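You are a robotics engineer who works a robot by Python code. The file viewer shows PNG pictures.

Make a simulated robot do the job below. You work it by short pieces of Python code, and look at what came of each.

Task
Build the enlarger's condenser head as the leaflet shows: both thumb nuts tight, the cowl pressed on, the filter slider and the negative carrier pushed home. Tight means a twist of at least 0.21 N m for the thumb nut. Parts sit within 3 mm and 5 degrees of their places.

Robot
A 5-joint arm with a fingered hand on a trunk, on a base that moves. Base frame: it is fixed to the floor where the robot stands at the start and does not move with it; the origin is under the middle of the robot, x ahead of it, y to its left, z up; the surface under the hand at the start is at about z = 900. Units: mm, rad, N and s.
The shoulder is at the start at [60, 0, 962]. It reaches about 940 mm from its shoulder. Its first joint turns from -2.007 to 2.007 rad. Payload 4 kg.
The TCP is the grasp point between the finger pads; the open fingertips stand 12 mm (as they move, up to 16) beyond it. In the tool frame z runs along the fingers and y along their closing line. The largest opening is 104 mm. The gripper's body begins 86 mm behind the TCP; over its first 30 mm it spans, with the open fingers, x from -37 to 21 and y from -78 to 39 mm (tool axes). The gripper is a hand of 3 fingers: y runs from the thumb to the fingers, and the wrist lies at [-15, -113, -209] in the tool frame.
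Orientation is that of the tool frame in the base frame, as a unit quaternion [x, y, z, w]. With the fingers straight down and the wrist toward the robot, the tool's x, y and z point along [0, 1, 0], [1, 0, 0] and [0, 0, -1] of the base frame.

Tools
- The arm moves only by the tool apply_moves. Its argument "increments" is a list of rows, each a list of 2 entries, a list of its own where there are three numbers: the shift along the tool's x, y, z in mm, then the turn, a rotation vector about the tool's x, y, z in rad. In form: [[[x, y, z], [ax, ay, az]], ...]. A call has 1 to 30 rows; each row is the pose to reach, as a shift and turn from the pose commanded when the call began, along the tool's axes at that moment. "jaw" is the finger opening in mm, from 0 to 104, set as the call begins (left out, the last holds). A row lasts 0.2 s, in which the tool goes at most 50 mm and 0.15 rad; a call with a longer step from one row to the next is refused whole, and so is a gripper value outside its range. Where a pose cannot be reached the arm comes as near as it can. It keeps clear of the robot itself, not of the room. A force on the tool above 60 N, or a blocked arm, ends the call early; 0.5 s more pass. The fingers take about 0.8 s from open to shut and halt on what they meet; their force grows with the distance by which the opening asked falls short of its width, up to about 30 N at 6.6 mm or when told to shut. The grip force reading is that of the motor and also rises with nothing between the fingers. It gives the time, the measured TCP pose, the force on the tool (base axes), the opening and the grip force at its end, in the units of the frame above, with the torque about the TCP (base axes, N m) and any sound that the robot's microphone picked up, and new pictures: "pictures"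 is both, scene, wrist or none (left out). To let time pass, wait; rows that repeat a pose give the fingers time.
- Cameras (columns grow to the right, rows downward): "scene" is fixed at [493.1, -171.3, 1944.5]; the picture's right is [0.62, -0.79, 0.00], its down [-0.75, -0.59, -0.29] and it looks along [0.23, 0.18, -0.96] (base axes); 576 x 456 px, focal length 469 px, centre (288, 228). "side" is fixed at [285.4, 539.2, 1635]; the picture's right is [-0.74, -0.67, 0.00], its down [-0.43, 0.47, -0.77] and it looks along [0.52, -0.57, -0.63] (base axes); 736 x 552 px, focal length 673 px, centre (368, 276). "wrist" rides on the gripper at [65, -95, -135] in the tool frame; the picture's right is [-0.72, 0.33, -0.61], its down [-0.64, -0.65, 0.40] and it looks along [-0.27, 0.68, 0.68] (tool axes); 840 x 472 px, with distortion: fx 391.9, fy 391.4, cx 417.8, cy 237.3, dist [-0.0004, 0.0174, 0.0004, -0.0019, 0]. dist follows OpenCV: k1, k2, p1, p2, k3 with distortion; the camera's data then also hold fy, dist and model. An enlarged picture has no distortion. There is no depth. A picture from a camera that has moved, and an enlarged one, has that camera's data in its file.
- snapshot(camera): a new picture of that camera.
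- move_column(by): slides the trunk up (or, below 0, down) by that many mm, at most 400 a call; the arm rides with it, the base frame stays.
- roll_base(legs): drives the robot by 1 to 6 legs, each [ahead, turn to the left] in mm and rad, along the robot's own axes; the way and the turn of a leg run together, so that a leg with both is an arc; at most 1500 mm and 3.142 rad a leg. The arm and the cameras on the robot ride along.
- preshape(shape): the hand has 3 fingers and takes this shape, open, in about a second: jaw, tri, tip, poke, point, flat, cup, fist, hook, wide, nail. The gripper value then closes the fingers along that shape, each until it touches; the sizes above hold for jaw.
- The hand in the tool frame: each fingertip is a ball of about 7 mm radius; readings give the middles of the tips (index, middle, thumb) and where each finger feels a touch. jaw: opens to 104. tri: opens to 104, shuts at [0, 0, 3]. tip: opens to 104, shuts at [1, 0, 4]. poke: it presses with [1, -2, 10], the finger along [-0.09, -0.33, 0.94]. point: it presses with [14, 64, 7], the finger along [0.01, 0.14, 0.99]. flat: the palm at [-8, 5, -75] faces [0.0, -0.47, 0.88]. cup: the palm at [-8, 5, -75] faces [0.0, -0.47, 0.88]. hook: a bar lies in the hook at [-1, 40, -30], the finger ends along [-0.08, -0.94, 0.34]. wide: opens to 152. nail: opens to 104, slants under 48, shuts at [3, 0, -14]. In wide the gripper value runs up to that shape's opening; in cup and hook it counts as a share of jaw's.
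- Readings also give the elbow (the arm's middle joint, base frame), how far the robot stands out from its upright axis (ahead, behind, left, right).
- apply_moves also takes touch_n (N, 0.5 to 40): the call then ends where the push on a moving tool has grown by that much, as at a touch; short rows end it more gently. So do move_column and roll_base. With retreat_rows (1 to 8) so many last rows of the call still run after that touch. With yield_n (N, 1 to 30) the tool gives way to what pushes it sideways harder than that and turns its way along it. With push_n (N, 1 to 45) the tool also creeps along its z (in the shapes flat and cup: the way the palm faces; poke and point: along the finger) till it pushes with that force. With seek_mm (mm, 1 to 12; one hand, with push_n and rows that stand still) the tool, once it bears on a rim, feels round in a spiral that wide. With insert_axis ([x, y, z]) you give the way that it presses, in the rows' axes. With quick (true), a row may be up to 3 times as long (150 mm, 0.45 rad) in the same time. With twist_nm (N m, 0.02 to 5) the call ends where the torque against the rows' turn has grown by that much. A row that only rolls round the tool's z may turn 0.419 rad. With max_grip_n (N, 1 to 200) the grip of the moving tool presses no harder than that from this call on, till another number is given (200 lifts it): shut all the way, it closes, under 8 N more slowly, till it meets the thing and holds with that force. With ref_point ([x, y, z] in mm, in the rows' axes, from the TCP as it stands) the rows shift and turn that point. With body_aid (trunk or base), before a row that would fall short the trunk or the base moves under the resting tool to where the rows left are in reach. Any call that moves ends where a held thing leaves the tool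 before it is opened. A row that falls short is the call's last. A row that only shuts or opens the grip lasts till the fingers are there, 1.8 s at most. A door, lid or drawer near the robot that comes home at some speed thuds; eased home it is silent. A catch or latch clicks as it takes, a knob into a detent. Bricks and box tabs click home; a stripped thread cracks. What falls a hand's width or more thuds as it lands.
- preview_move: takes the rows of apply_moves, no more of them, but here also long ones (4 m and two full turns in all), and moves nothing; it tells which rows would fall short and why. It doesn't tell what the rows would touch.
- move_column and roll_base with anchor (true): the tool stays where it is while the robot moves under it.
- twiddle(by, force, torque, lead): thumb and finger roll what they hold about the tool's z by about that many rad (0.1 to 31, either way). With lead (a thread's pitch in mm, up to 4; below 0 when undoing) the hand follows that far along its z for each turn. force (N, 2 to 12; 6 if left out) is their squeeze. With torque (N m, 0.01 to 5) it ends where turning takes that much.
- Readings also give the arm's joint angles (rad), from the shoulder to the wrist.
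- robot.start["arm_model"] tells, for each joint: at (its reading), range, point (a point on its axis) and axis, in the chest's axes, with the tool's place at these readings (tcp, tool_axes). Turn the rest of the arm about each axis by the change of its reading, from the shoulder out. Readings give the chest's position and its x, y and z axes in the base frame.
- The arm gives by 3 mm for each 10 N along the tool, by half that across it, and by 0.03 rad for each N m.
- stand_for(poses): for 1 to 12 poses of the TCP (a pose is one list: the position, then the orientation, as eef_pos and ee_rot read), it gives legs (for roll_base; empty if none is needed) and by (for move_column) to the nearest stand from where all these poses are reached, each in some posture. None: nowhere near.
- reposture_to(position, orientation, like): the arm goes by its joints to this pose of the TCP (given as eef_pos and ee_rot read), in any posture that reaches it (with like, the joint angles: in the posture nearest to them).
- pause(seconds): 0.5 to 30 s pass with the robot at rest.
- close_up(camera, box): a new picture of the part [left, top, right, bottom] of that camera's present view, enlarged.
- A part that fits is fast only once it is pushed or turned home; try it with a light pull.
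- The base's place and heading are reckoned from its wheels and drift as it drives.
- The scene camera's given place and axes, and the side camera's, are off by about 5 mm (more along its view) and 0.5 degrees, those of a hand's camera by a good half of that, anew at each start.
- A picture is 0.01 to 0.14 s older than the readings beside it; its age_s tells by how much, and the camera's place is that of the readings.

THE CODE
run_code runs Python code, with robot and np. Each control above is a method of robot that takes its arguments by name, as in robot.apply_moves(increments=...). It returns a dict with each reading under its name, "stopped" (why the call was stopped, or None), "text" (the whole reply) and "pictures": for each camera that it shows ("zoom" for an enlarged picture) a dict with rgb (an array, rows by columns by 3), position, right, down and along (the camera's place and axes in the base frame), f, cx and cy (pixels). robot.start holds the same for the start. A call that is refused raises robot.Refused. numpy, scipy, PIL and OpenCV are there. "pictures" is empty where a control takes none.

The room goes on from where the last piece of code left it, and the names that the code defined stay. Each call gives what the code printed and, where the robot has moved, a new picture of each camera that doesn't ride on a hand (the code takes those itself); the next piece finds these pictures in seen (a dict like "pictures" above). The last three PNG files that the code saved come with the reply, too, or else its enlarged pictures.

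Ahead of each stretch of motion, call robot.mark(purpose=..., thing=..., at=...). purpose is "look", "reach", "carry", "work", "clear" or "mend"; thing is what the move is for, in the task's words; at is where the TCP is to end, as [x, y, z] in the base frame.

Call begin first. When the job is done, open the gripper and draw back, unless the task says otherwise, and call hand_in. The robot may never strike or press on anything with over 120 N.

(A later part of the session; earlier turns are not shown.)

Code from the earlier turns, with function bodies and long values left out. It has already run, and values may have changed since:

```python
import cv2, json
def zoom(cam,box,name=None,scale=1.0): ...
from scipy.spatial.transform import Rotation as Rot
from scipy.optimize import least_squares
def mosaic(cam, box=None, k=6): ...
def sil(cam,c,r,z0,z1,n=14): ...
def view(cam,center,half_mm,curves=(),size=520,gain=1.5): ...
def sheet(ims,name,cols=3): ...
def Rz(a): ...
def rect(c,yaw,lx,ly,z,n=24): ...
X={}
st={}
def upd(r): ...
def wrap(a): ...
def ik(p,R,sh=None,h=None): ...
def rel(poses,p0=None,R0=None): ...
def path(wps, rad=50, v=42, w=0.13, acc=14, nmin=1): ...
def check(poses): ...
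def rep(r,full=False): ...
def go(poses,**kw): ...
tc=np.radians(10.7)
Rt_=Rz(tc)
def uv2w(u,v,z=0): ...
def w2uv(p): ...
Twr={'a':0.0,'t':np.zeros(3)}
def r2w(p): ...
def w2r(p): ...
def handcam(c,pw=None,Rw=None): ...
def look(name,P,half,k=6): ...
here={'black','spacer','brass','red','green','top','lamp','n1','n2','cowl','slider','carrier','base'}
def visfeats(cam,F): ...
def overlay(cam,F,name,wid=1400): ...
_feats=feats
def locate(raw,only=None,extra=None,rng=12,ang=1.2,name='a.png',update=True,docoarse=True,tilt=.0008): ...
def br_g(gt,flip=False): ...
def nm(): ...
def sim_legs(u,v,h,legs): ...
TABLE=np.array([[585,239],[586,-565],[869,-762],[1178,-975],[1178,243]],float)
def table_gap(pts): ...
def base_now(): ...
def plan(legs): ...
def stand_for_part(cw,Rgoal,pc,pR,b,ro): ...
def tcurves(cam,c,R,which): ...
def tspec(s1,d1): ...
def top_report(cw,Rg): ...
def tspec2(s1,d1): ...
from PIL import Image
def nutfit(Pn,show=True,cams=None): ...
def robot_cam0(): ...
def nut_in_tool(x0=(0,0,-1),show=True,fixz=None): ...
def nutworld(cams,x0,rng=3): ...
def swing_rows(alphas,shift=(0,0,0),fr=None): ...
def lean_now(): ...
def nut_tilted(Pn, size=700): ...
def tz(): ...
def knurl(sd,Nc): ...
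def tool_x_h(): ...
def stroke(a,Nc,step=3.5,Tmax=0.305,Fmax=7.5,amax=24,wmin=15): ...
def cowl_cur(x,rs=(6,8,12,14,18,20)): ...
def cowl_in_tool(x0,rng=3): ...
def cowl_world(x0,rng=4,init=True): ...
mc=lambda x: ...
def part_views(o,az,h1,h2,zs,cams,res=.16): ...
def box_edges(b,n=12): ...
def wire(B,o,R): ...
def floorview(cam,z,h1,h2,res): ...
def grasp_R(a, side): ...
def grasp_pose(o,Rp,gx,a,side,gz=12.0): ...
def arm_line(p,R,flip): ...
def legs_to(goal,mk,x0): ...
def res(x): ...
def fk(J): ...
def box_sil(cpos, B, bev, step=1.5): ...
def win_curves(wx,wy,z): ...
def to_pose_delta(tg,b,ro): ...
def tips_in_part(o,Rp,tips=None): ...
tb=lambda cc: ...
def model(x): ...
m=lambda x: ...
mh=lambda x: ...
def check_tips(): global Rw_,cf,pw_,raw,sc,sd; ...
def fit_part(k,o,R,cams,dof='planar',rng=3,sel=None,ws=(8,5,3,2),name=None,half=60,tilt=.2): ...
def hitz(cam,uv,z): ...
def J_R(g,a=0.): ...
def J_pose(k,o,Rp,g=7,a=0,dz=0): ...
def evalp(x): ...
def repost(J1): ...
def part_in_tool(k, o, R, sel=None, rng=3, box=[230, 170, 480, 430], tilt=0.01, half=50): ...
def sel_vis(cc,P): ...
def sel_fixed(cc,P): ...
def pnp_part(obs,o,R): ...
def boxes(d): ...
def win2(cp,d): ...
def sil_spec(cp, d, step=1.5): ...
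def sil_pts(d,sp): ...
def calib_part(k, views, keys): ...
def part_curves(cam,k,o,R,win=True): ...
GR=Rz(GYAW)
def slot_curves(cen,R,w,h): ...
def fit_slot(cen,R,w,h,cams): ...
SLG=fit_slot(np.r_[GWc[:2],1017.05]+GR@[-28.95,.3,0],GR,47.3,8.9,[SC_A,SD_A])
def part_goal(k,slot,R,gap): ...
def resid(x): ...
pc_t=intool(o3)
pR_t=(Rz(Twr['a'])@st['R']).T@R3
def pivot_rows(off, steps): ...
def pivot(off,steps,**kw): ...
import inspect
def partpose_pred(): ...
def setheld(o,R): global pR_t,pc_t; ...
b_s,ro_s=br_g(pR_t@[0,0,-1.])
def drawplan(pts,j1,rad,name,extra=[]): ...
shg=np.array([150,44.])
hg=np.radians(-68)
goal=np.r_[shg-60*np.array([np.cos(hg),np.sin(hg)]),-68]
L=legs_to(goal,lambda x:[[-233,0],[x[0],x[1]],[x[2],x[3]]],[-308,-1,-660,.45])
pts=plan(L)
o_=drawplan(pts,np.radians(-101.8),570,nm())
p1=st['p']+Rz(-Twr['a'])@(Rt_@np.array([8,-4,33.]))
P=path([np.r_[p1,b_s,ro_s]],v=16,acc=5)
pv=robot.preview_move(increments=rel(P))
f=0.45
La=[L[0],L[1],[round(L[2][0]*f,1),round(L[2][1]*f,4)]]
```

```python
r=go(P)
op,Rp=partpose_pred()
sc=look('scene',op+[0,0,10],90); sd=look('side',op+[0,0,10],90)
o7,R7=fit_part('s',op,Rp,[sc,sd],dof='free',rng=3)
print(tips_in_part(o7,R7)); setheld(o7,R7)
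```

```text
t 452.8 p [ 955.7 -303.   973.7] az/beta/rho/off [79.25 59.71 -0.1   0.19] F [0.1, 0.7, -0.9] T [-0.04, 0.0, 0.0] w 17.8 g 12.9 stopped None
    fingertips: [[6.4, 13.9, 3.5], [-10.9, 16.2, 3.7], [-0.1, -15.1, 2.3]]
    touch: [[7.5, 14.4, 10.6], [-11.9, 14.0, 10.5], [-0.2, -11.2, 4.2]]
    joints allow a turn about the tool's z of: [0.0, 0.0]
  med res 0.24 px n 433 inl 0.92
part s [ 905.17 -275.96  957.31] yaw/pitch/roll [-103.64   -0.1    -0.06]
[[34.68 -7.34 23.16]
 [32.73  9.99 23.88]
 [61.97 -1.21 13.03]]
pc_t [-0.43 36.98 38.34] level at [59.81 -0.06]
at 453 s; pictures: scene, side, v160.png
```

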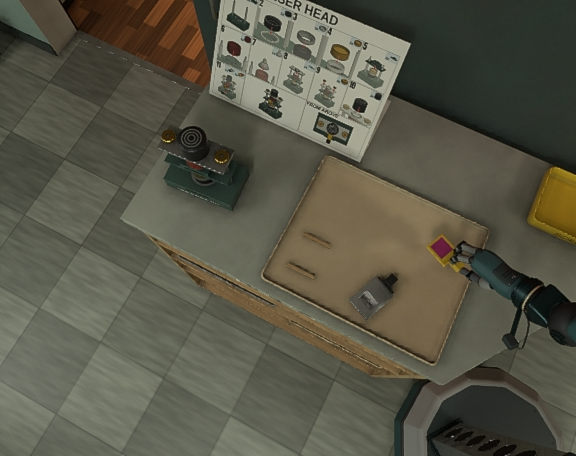

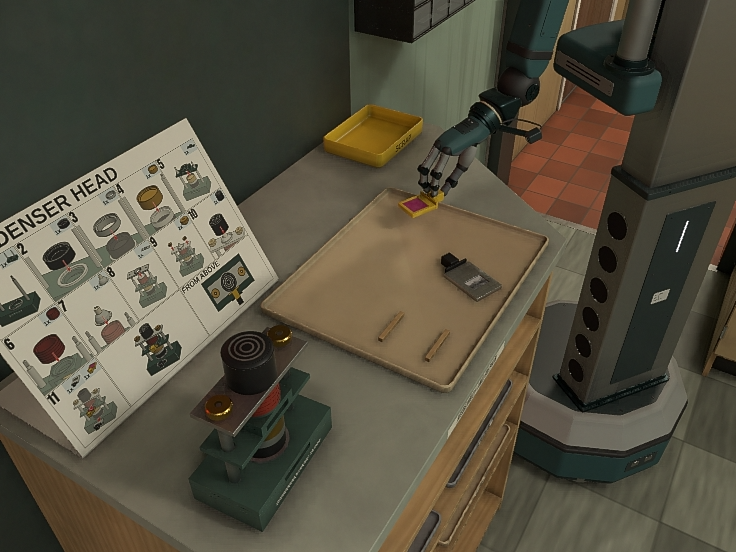

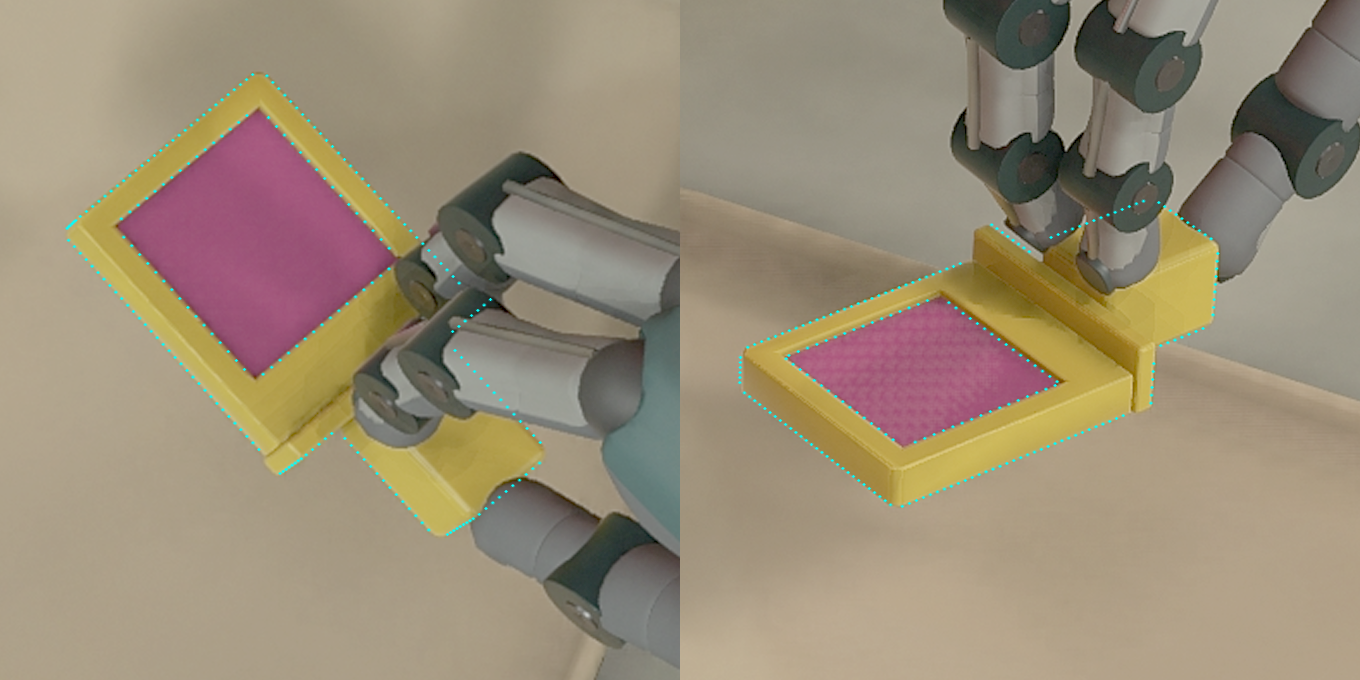

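```python
pts=plan(La); o_=drawplan(pts,st['joint angles'][0],572,'tmp.png')
r=upd(robot.roll_base(legs=La)); rep(r); print(st['robot x, y, heading'],base_now())
op,Rp=partpose_pred(); print(w2uv(op))
sc=look('scene',op+[0,0,10],110); sd=look('side',op+[0,0,10],110)
sheet([view(c,op+Rp@[22,0,6],90,[Q for Q in visfeats(c,part_curves(c,'s',op,Rp))],680,2.0) for c in (sc,sd)],nm(),2)
```

```text
end [ 219.84 -255.48] -82.8 shoulder [ 227.36 -315.01] gap 26
min margin on bench 77 end [ 813.46 -122.18  228.01]
t 459.0 p [808.9  40.3 973.6] az/beta/rho/off [33.42 60.03  0.3  -0.22] F [-0.4, 0.1, -1.0] T [0.01, 0.0, 0.03] w 18.1 g 12.6 stopped None
    fingertips: [[6.4, 13.9, 3.5], [-10.9, 16.2, 3.7], [-0.1, -15.1, 2.3]]
    touch: [[7.7, 15.0, 10.7], [-11.8, 15.1, 12.2], [0.1, -10.2, 3.8]]
[322.0, -228.1, -1.185] (np.float64(219.22102587593085), np.float64(-251.71224523929402), np.float64(-1.439047860930986))
[808.21 -98.91 957.48]
at 459 s; pictures: scene, side, tmp.png, v161.png
```

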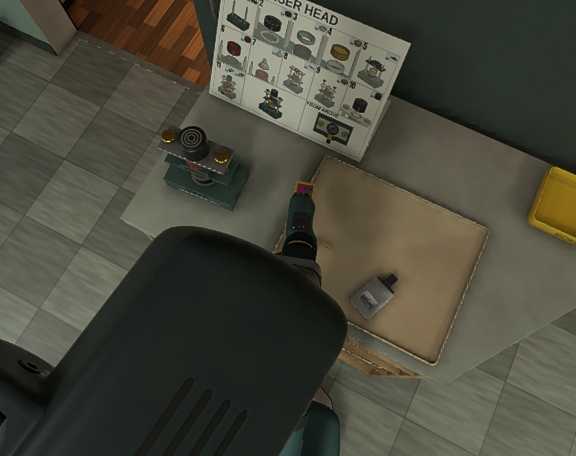

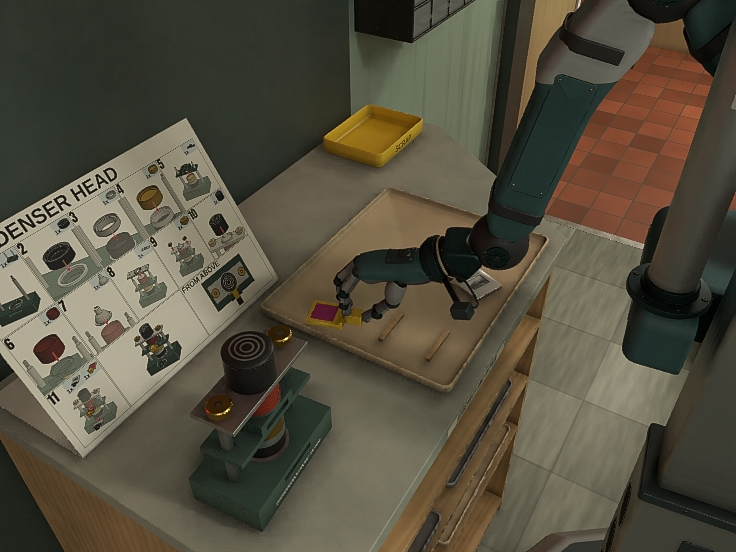

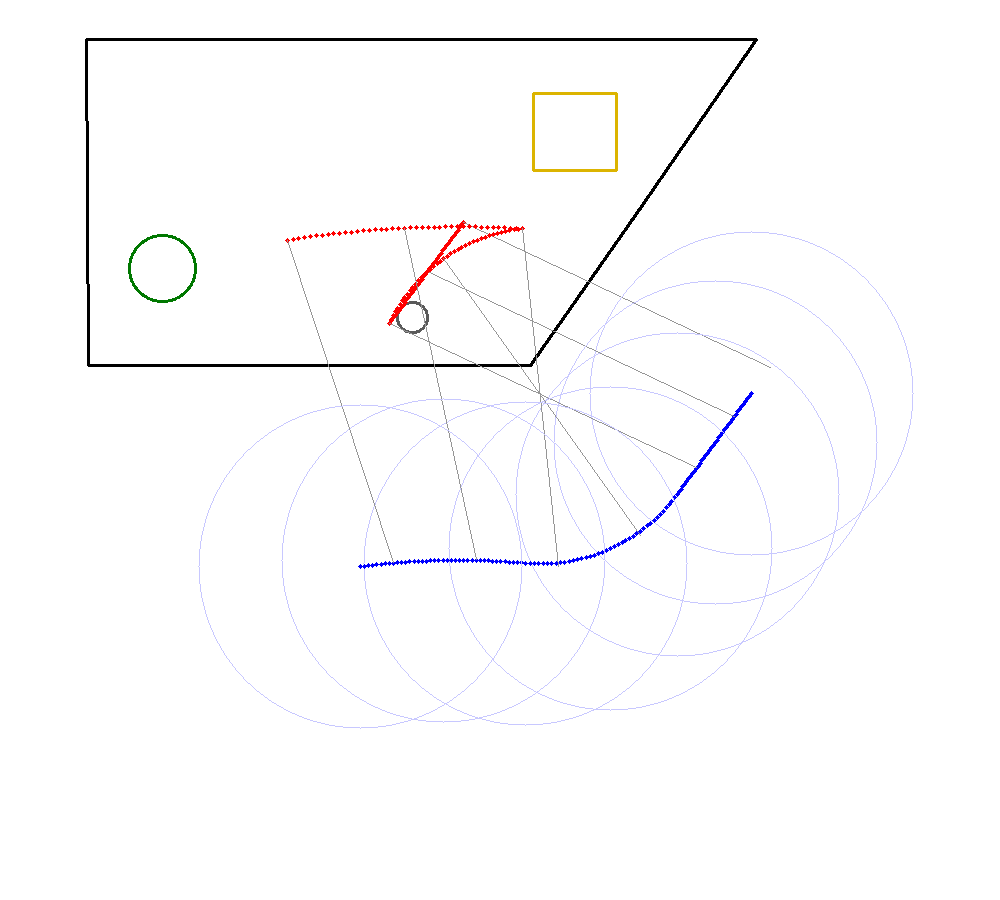

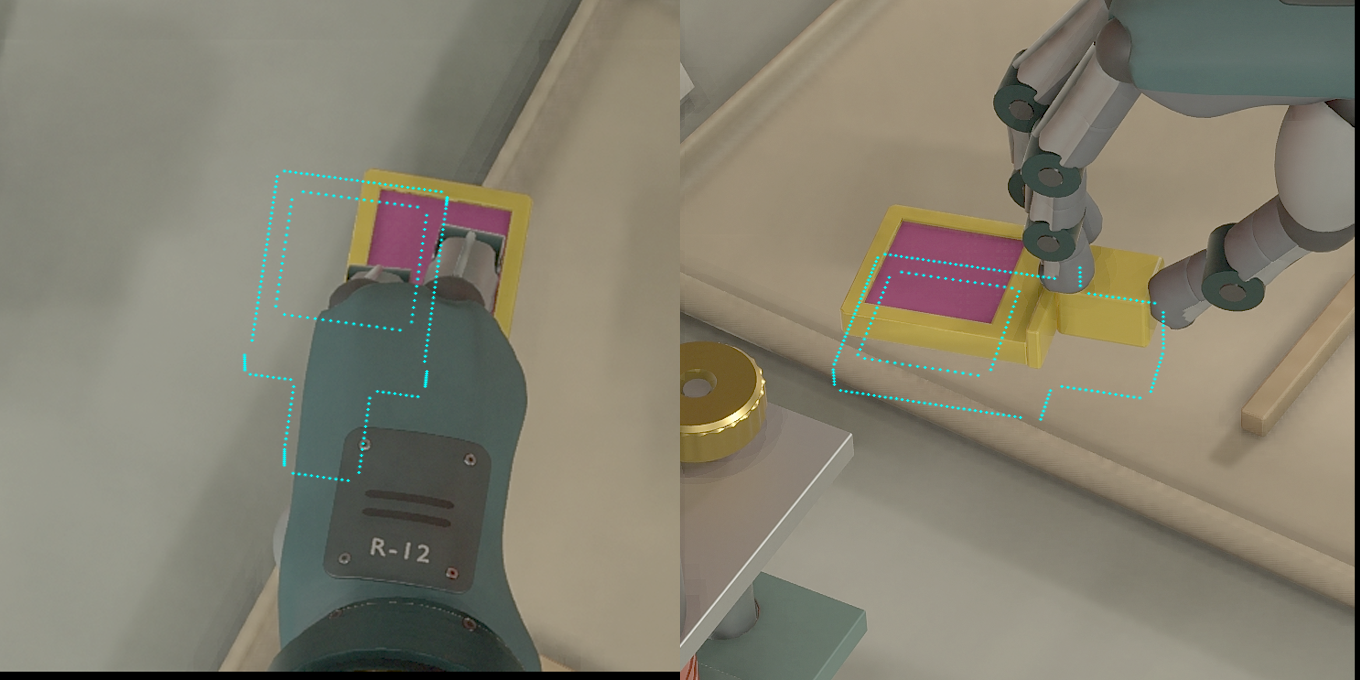

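```python
raw=robot.snapshot(camera='wrist')['pictures']['wrist']; Image.fromarray(raw['rgb']).save('w.png')
# first guess from the two fixed cameras: shift along the scene picture's right
o_g=op+Rt_@np.array([9,-21,0.])
o8,R8=fit_part('s',o_g,Rp,[sc,sd],dof='free',rng=5,sel=lambda cc,P:(P[:,0]<-12) if cc is sc else np.ones(len(P),bool))
print(w2uv(o8)-w2uv(op))
```

```text
med res 0.28 px n 260 inl 0.95
part s [827.06  35.78 955.38] yaw/pitch/roll [-151.92   -0.17   -0.94]
[ 11.12 -19.49  -2.1 ]
at 459 s; pictures: w.png, v162.png
```

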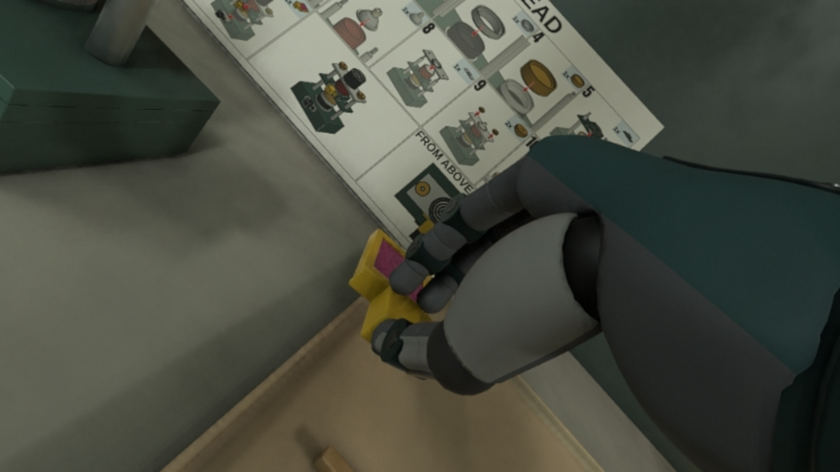

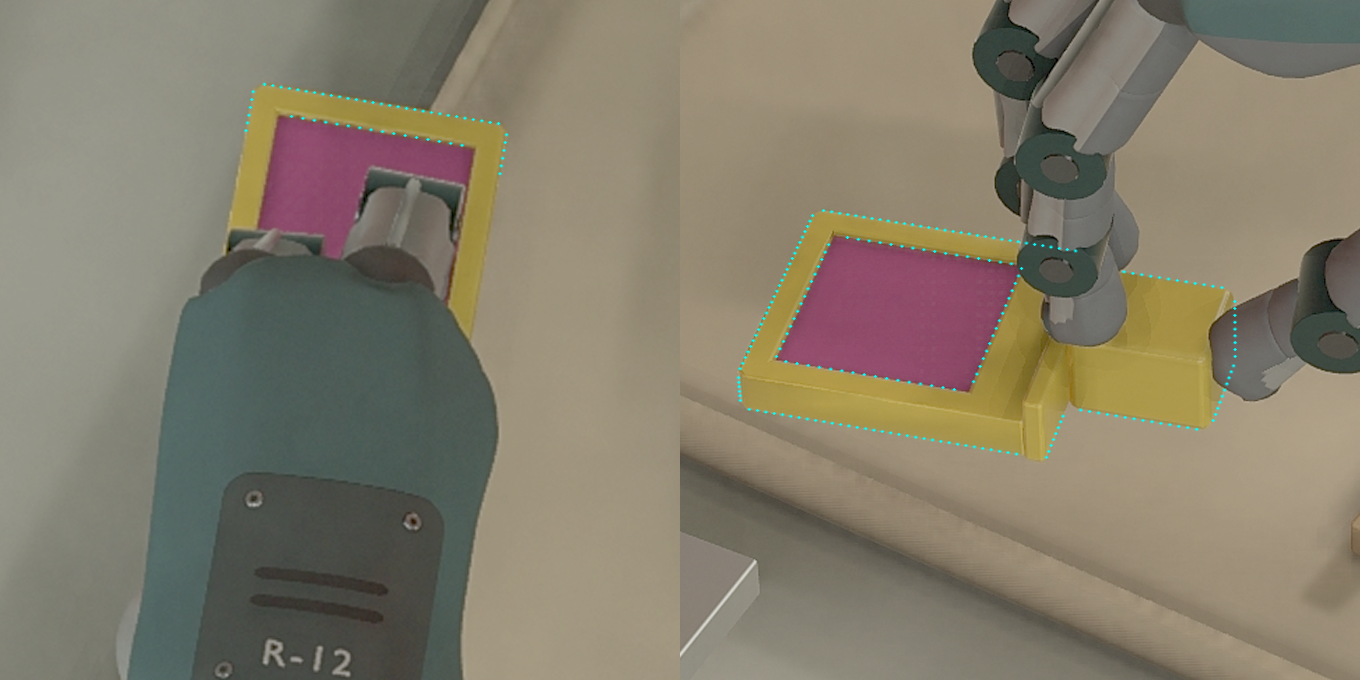

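```python
def twr_from_part(o,R):
    Rr=st['R']@pR_t; a=wrap(np.arctan2(R[1,0],R[0,0])-np.arctan2(Rr[1,0],Rr[0,0])); t=o-Rz(a)@(st['p']+st['R']@pc_t)
    Twr['a']=a; Twr['t']=t; print('Twr',np.degrees(a),t,'shoulder uv',w2uv(r2w(st['sh'])),'heading',np.degrees(base_now()[2]))
twr_from_part(o8,R8)
```

```text
Twr -5.806446345353139 [-25.51  55.39   2.59] shoulder uv [ 231.52 -311.36 1253.64] heading -84.34540679804843
at 459 s; pictures: none, as the robot has not moved
```

```python
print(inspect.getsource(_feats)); print(here)
rw=mosaic('wrist',None,2)
c=locate(rw,only=set(),rng=6,ang=1.0,name=nm(),update=False)
```

```text
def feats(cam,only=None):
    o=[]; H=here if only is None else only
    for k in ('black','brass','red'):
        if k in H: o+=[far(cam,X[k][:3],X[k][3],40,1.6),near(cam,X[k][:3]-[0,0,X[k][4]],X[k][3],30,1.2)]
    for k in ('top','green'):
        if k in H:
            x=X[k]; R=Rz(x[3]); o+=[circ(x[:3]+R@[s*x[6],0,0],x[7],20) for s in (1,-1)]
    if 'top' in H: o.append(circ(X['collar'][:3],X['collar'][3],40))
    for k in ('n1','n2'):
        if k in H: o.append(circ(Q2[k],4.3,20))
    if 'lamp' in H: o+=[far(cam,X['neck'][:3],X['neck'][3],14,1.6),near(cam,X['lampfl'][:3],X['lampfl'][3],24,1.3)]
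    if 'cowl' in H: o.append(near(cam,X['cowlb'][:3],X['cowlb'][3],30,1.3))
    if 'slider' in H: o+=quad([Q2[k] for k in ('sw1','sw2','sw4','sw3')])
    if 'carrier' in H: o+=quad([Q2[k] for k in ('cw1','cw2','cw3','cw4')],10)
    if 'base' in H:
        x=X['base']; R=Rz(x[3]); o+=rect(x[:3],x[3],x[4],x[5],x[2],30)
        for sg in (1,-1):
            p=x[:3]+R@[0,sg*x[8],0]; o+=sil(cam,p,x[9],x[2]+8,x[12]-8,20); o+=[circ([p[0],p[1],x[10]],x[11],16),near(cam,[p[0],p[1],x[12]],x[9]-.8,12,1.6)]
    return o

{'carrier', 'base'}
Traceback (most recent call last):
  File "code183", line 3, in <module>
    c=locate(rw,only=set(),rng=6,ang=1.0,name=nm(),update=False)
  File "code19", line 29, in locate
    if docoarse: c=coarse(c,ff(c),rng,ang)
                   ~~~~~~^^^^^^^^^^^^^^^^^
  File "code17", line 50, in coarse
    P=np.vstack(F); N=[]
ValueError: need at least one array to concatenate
at 459 s; pictures: 1390_zoom.png, 1391_zoom.png, 1392_zoom.png
```

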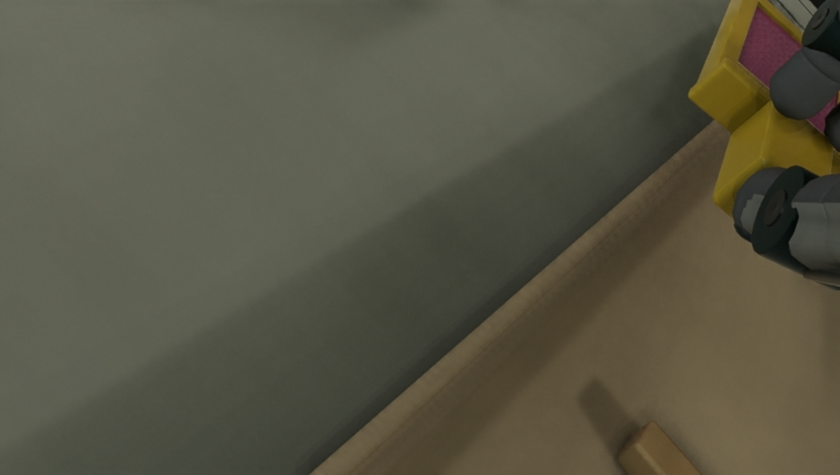

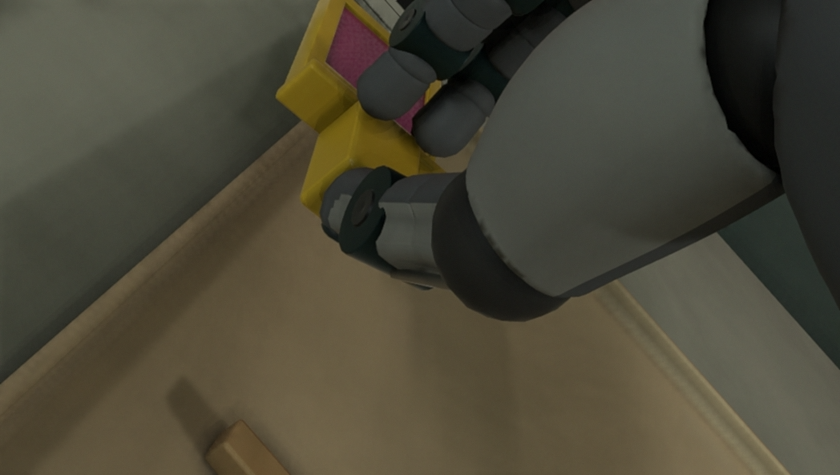

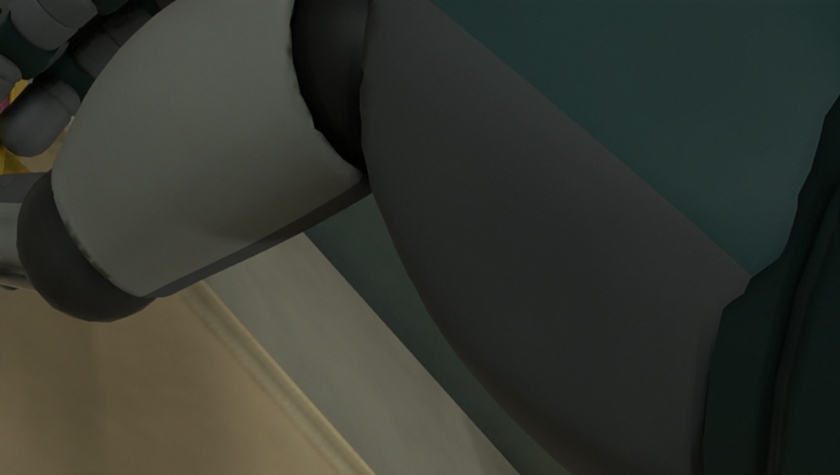

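```python
c=handcam(rw); x=X['base']; F=rect(x[:3],x[3],x[4],x[5],x[2],30)
for sg in (1,-1):
    p=x[:3]+Rz(x[3])@[0,sg*x[8],0]; F+=sil(c,p,x[9],x[2]+8,x[2]+40,20)
F+=part_curves(c,'s',o8,R8)
overlay(c,visfeats(c,F),nm())
```

```text
at 459 s; pictures: v164.png
```

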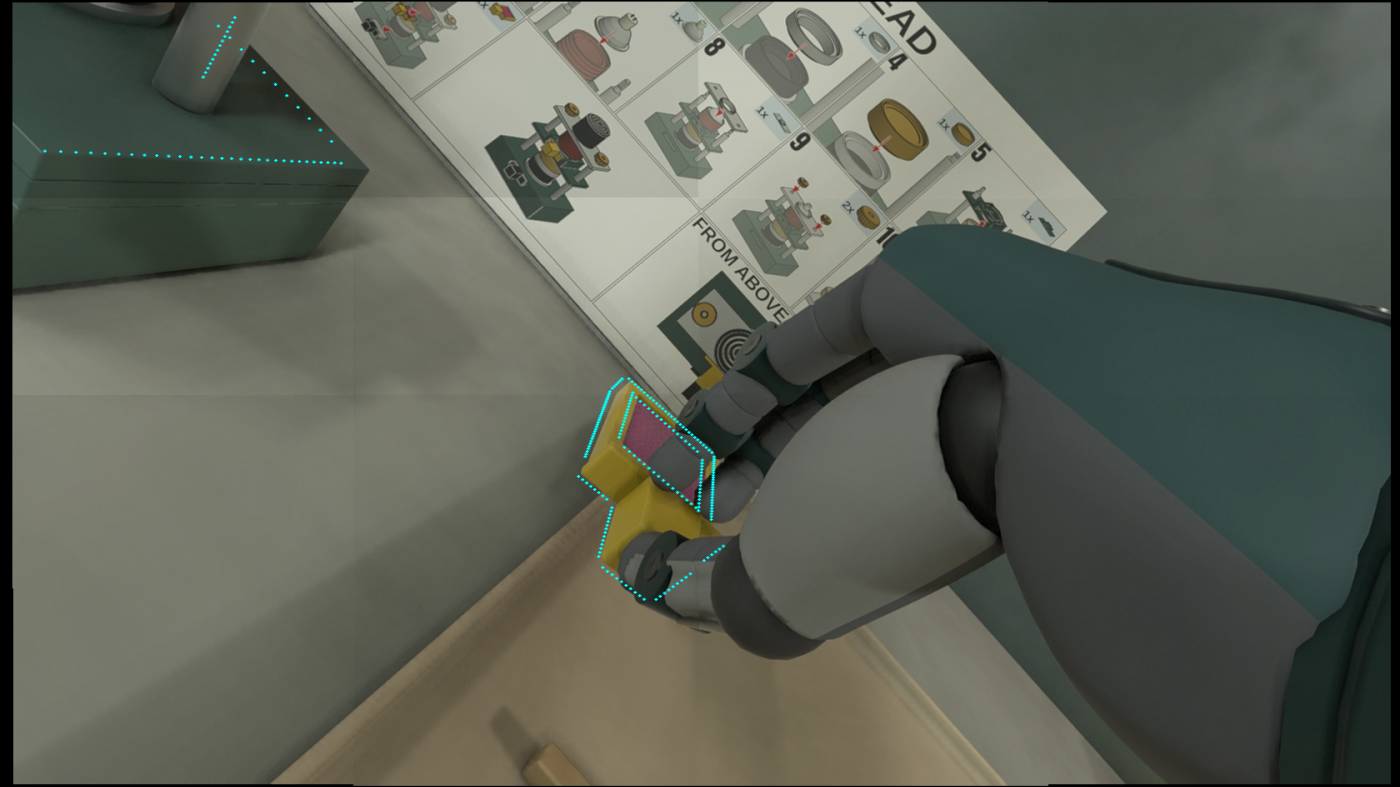

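```python
b_s,ro_s=br_g(pR_t@[0,0,-1.]); print(np.degrees([b_s,ro_s]))
og,Rg_=part_goal('s',SLG,GR,-10); p,R,w,az=stand_for_part(og,Rg_,pc_t,pR_t,b_s,ro_s); wu=w2uv(w); a_=az-tc; print('wrist',wu,'az',np.degrees(a_))
u0,v0,h0=base_now()
def endsh(x):
    e=sim_legs(u0,v0,h0,[[x[0],x[1]]])[-1]; return e[:2]+60*np.array([np.cos(e[2]),np.sin(e[2])]),e[2]
U=165; shg=np.array([U,wu[1]-(wu[0]-U)*np.tan(a_)])
x=least_squares(lambda x:endsh(x)[0]-shg,[-350,.1]).x; Lb=[[round(x[0],1),round(x[1],4)]]; print(shg,Lb); pts=plan(Lb)
sh_e,h_e=endsh(x)
og,Rg_=part_goal('s',SLG,GR,42); p,R,w,az=stand_for_part(og,Rg_,pc_t,pR_t,b_s,ro_s)
dzc=og[2]-o8[2]; print('column',dzc)
J,dd,off=ik(p,R,sh=uv2w(*sh_e,r2w(st['sh'])[2]+dzc),h=h_e+tc); print(J,np.degrees(J[0]),dd,np.degrees(off))
pe,Re=fk(J); print(pe,st['p'])
P=path([np.r_[pe,b_s,ro_s]],v=30,acc=6); check(P); print(robot.preview_move(increments=rel(P))['text'][:300])
print(np.array([w2uv(r2w(q)) for q,_ in P]).round(0))
```

```text
[59.81 -0.06]
wrist [ 487.39   69.52 1182.59] az 4.333744770685347
[165.    45.09] [[np.float64(-363.3), np.float64(0.2562)]]
end [144.15 101.38] -69.7 shoulder [164.99  45.12] gap 27
column 57.3616909832225
[-1.29  0.73  2.47 -1.1  -0.  ] -73.83891122258552 300.1716632675698 0.13853370069859391
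[ 793.87 -222.72  973.76] [808.9  40.3 973.6]
rows 13 ok jmin [-1.76  0.73  2.13 -1.1  -0.  ] jmax [-1.29  0.8   2.47 -0.84  0.01] dmax 401
every row is in reach
fingertips at the last pose, as now bent (base frame): [[809.0, -215.0, 976.0], [813.0, -232.0, 977.0], [782.0, -224.0, 966.0]]
[[ 770. -138.  976.]
 [ 766. -149.  976.]
 [ 760. -165.  976.]
 [ 752. -187.  976.]
 [ 743. -215.  976.]
 [ 733. -242.  976.]
 [ 723. -270.  976.]
 [ 713. -297.  976.]
 [ 703. -325.  976.]
 [ 695. -347.  976.]
 [ 689. -363.  976.]
 [ 685. -374.  976.]
 [ 683. -380.  976.]]
at 459 s; pictures: scene, side
```

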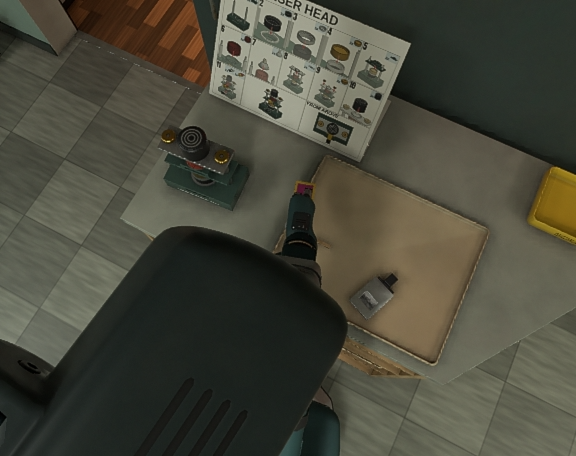

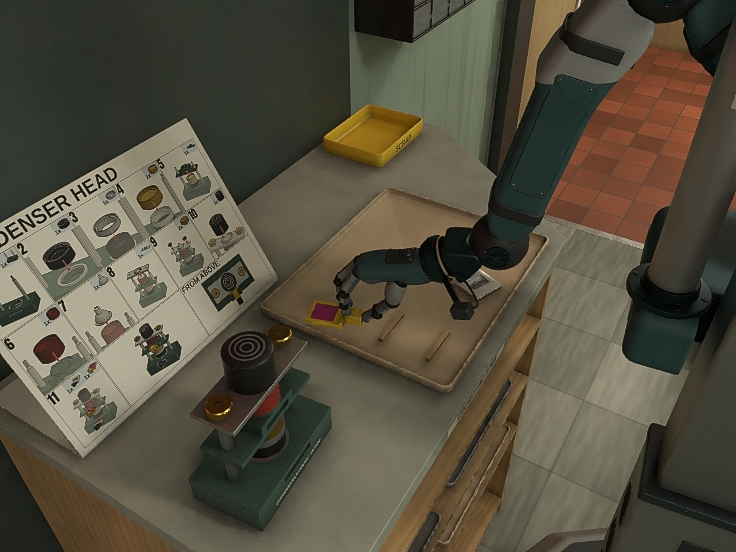

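```python
Lb=[[float(Lb[0][0]),float(Lb[0][1])]]
r=go(P)
if r['stopped'] is None and st['gripper_width']>16.5:
    r=upd(robot.move_column(by=57)); rep(r)
    print(st['joint angles'],st['chest position'])
    if r['stopped'] is None and st['gripper_width']>16.5:
        op,Rp=partpose_pred(); print('before drive',w2uv(op),base_now())
        r=upd(robot.roll_base(legs=Lb)); rep(r); print(base_now())
op,Rp=partpose_pred(); print(w2uv(op))
sc=look('scene',op+[0,0,10],120); sd=look('side',op+[0,0,10],120)
sheet([view(c,op+Rp@[0,0,6],100,[Q for Q in visfeats(c,part_curves(c,'s',op,Rp))],680,2.0) for c in (sc,sd)],nm(),2)
```

```text
t 462.1 p [ 795.9 -222.7  973.5] az/beta/rho/off [ 6.01 60.03 -0.01 -0.09] F [0.7, 0.0, -0.5] T [-0.01, 0.04, -0.04] w 17.9 g 12.8 stopped None
    fingertips: [[6.4, 13.9, 3.5], [-11.3, 16.2, 3.8], [-0.1, -15.1, 2.3]]
    touch: [[7.9, 14.6, 11.6], [-12.2, 15.1, 12.8], [0.4, -9.8, 3.7]]
    joints allow a turn about the tool's z of: [0.0, 0.0]
t 463.4 p [ 794.3 -222.9 1030. ] az/beta/rho/off [ 5.92 60.02 -0.18 -0.11] F [-0.1, -0.2, -1.0] T [-0.03, 0.02, -0.04] w 15.6 g 12.8 stopped None
    fingertips: [[7.8, 15.7, 4.4], [-10.6, 10.5, 2.4], [-1.8, -12.5, 2.0]]
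    touch: [[4.0, 16.6, 12.3], [-9.0, 7.4, 7.8], [-0.3, -7.8, 4.5]]
[-1.286, 0.721, 0.0, 2.473, 0.0, -1.1, -0.003] [318.8, -228.8, 1304.3]
[ 731.54 -389.74 1011.77]
at 463 s; pictures: scene, side, v165.png
```

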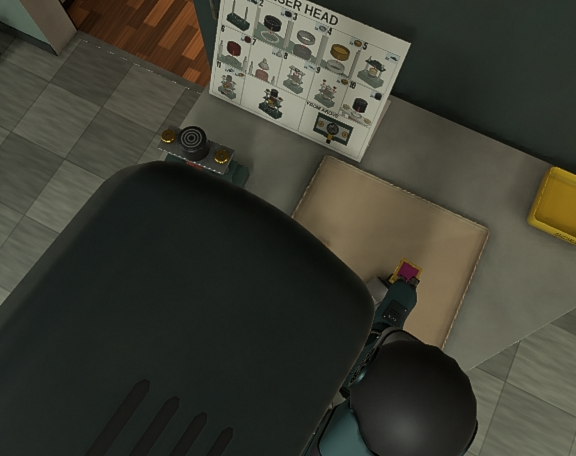

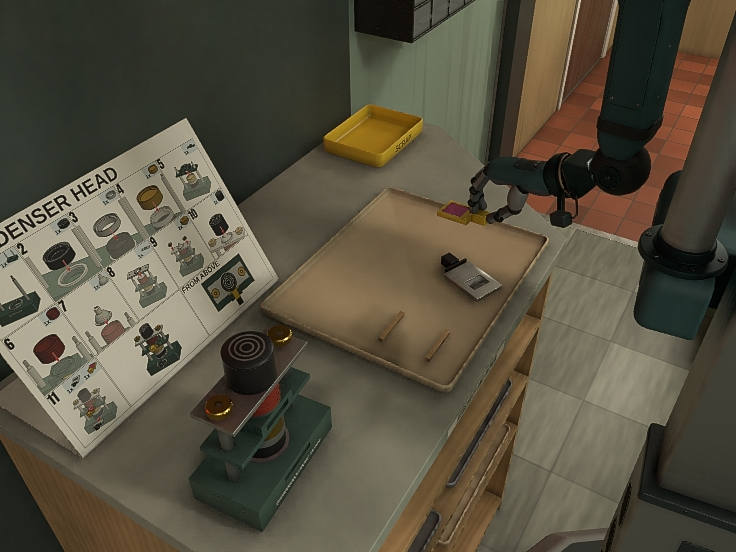

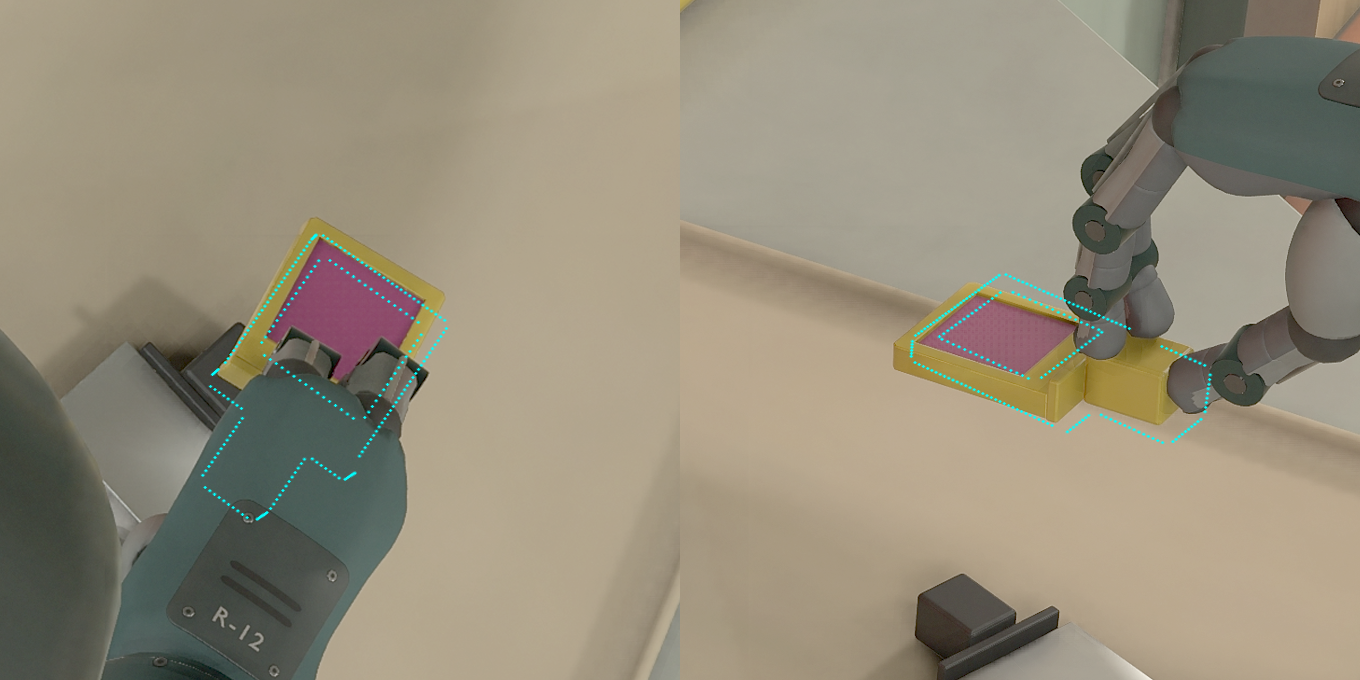

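```python
Rg0=Rz(np.radians(-2))@Rp@Rot.from_euler('x',-8,degrees=True).as_matrix()
best=None
for rx in (-8,8):
    Rg0=Rp@Rot.from_euler('x',rx,degrees=True).as_matrix()
    o9,R9=fit_part('s',op+Rt_@[4,3,0],Rg0,[sc,sd],dof='free',rng=5,sel=lambda cc,P:(P[:,0]<5)|((P[:,1]<-15)&(P[:,0]<34)) if cc is sc else np.ones(len(P),bool),tilt=.6)
    print(tips_in_part(o9,R9))
zm=robot.close_up(camera='wrist',box=[300,200,540,400])
```

```text
med res 0.40 px n 333 inl 0.91
part s [ 797.08 -244.55 1010.06] yaw/pitch/roll [-173.57   -3.23   -2.41]
[[ 39.21 -10.89  21.99]
 [ 46.75   6.79  22.18]
 [ 66.46  -3.85  11.94]]
  med res 0.47 px n 308 inl 0.78
part s [ 796.88 -244.68 1010.81] yaw/pitch/roll [-173.86   -3.13   -0.42]
[[ 38.97 -10.04  21.68]
 [ 46.42   7.68  21.27]
 [ 66.2   -3.21  11.44]]
at 463 s; pictures: v166.png, v167.png
```

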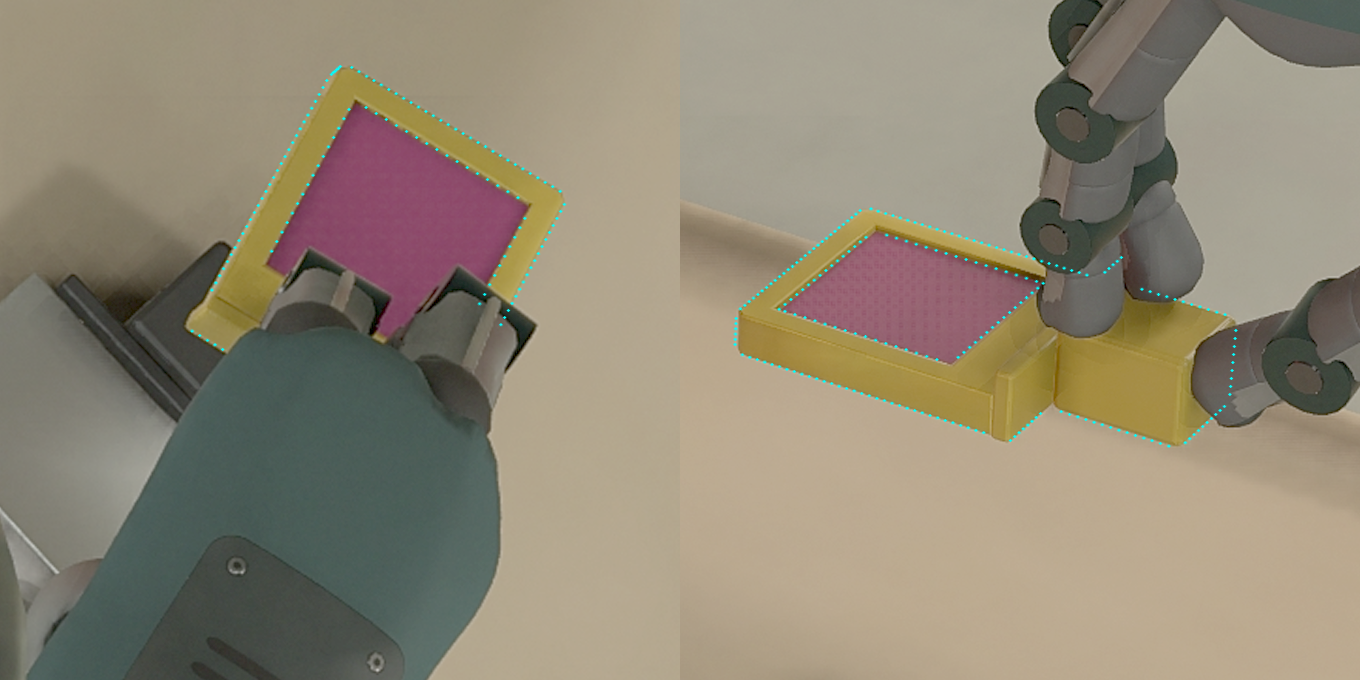

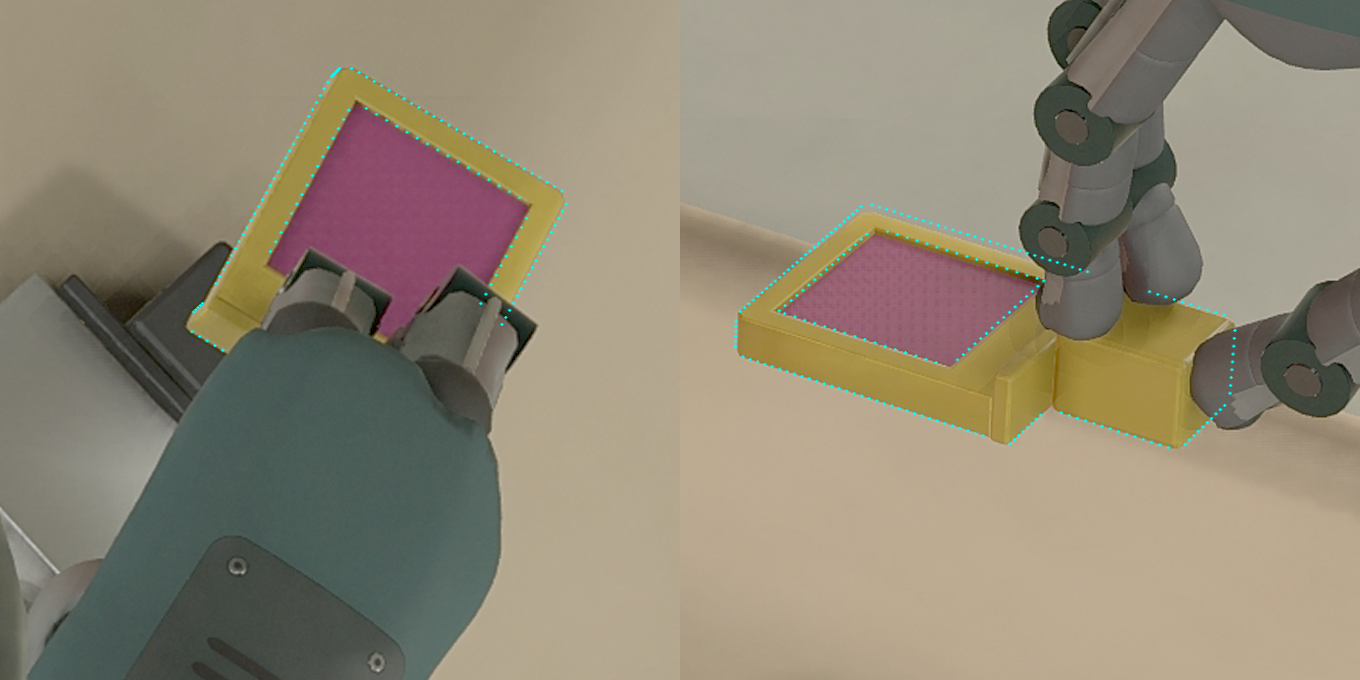

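```python
o9,R9=fit_part('s',o9,Rz(0)@Rot.from_euler('ZYX',[-173.57,-3.23,-2.41],degrees=True).as_matrix(),[sc,sd],dof='free',rng=0,sel=lambda cc,P:(P[:,0]<5)|((P[:,1]<-15)&(P[:,0]<34)) if cc is sc else np.ones(len(P),bool),tilt=.6,name='tmp.png')
setheld(o9,R9); W0=zoom('wrist',[300,200,500,360])['rgb'].copy()
b_s,ro_s=br_g(pR_t@[0,0,-1.])
robot.mark(purpose='mend',thing='filter slider',at=(st['p']+[0,0,-70]).tolist())
P=path([np.r_[st['p']+[0,0,-70],b_s,ro_s]],v=13,acc=3); assert check(P)
r=go(P)
W1=zoom('wrist',[300,200,500,360])['rgb'].copy()
op,Rp=partpose_pred()
sc=look('scene',op+[0,0,10],90); sd=look('side',op+[0,0,10],90)
selH=lambda cc,P:(P[:,0]<5)|((P[:,1]<-15)&(P[:,0]<34)) if cc.name=='scene' else np.ones(len(P),bool)
o10,R10=fit_part('s',op,Rp,[sc,sd],dof='free',rng=3,sel=selH,tilt=.6)
print(tips_in_part(o10,R10)); setheld(o10,R10)
Image.fromarray(np.hstack([W0,W1])).save(nm())
```

```text
med res 0.39 px n 328 inl 0.91
part s [ 797.08 -244.54 1010.06] yaw/pitch/roll [-173.57   -3.24   -2.39]
pc_t [ 2.17 41.74 42.21] level at [63.53 -2.49]
rows 9 ok jmin [-1.29  0.73  2.36 -1.34 -0.04] jmax [-1.29  1.02  2.47 -1.11 -0.  ] dmax 335
t 465.7 p [ 793.7 -222.9  960.9] az/beta/rho/off [ 5.97 63.1  -2.28  0.12] F [-0.5, -0.6, -0.2] T [-0.01, -0.01, 0.02] w 13.2 g 13.0 stopped None
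    fingertips: [[7.2, 14.7, 5.4], [-10.1, 11.6, 4.5], [0.6, -12.0, 2.1]]
    touch: [[6.4, 16.1, 12.0], [-7.0, 10.5, 11.0], [-0.6, -8.7, 4.2]]
    joints allow a turn about the tool's z of: [0.0, 0.0]
  med res 0.30 px n 334 inl 0.91
part s [ 797.01 -241.91  942.4 ] yaw/pitch/roll [-172.85   -1.59   -4.76]
[[39.98 -9.55 20.63]
 [44.91  7.29 21.94]
 [65.74 -4.52 11.76]]
pc_t [ 4.21 40.67 43.25] level at [65.33 -7.21]
at 466 s; pictures: scene, side, tmp.png, v168.png, v169.png
```

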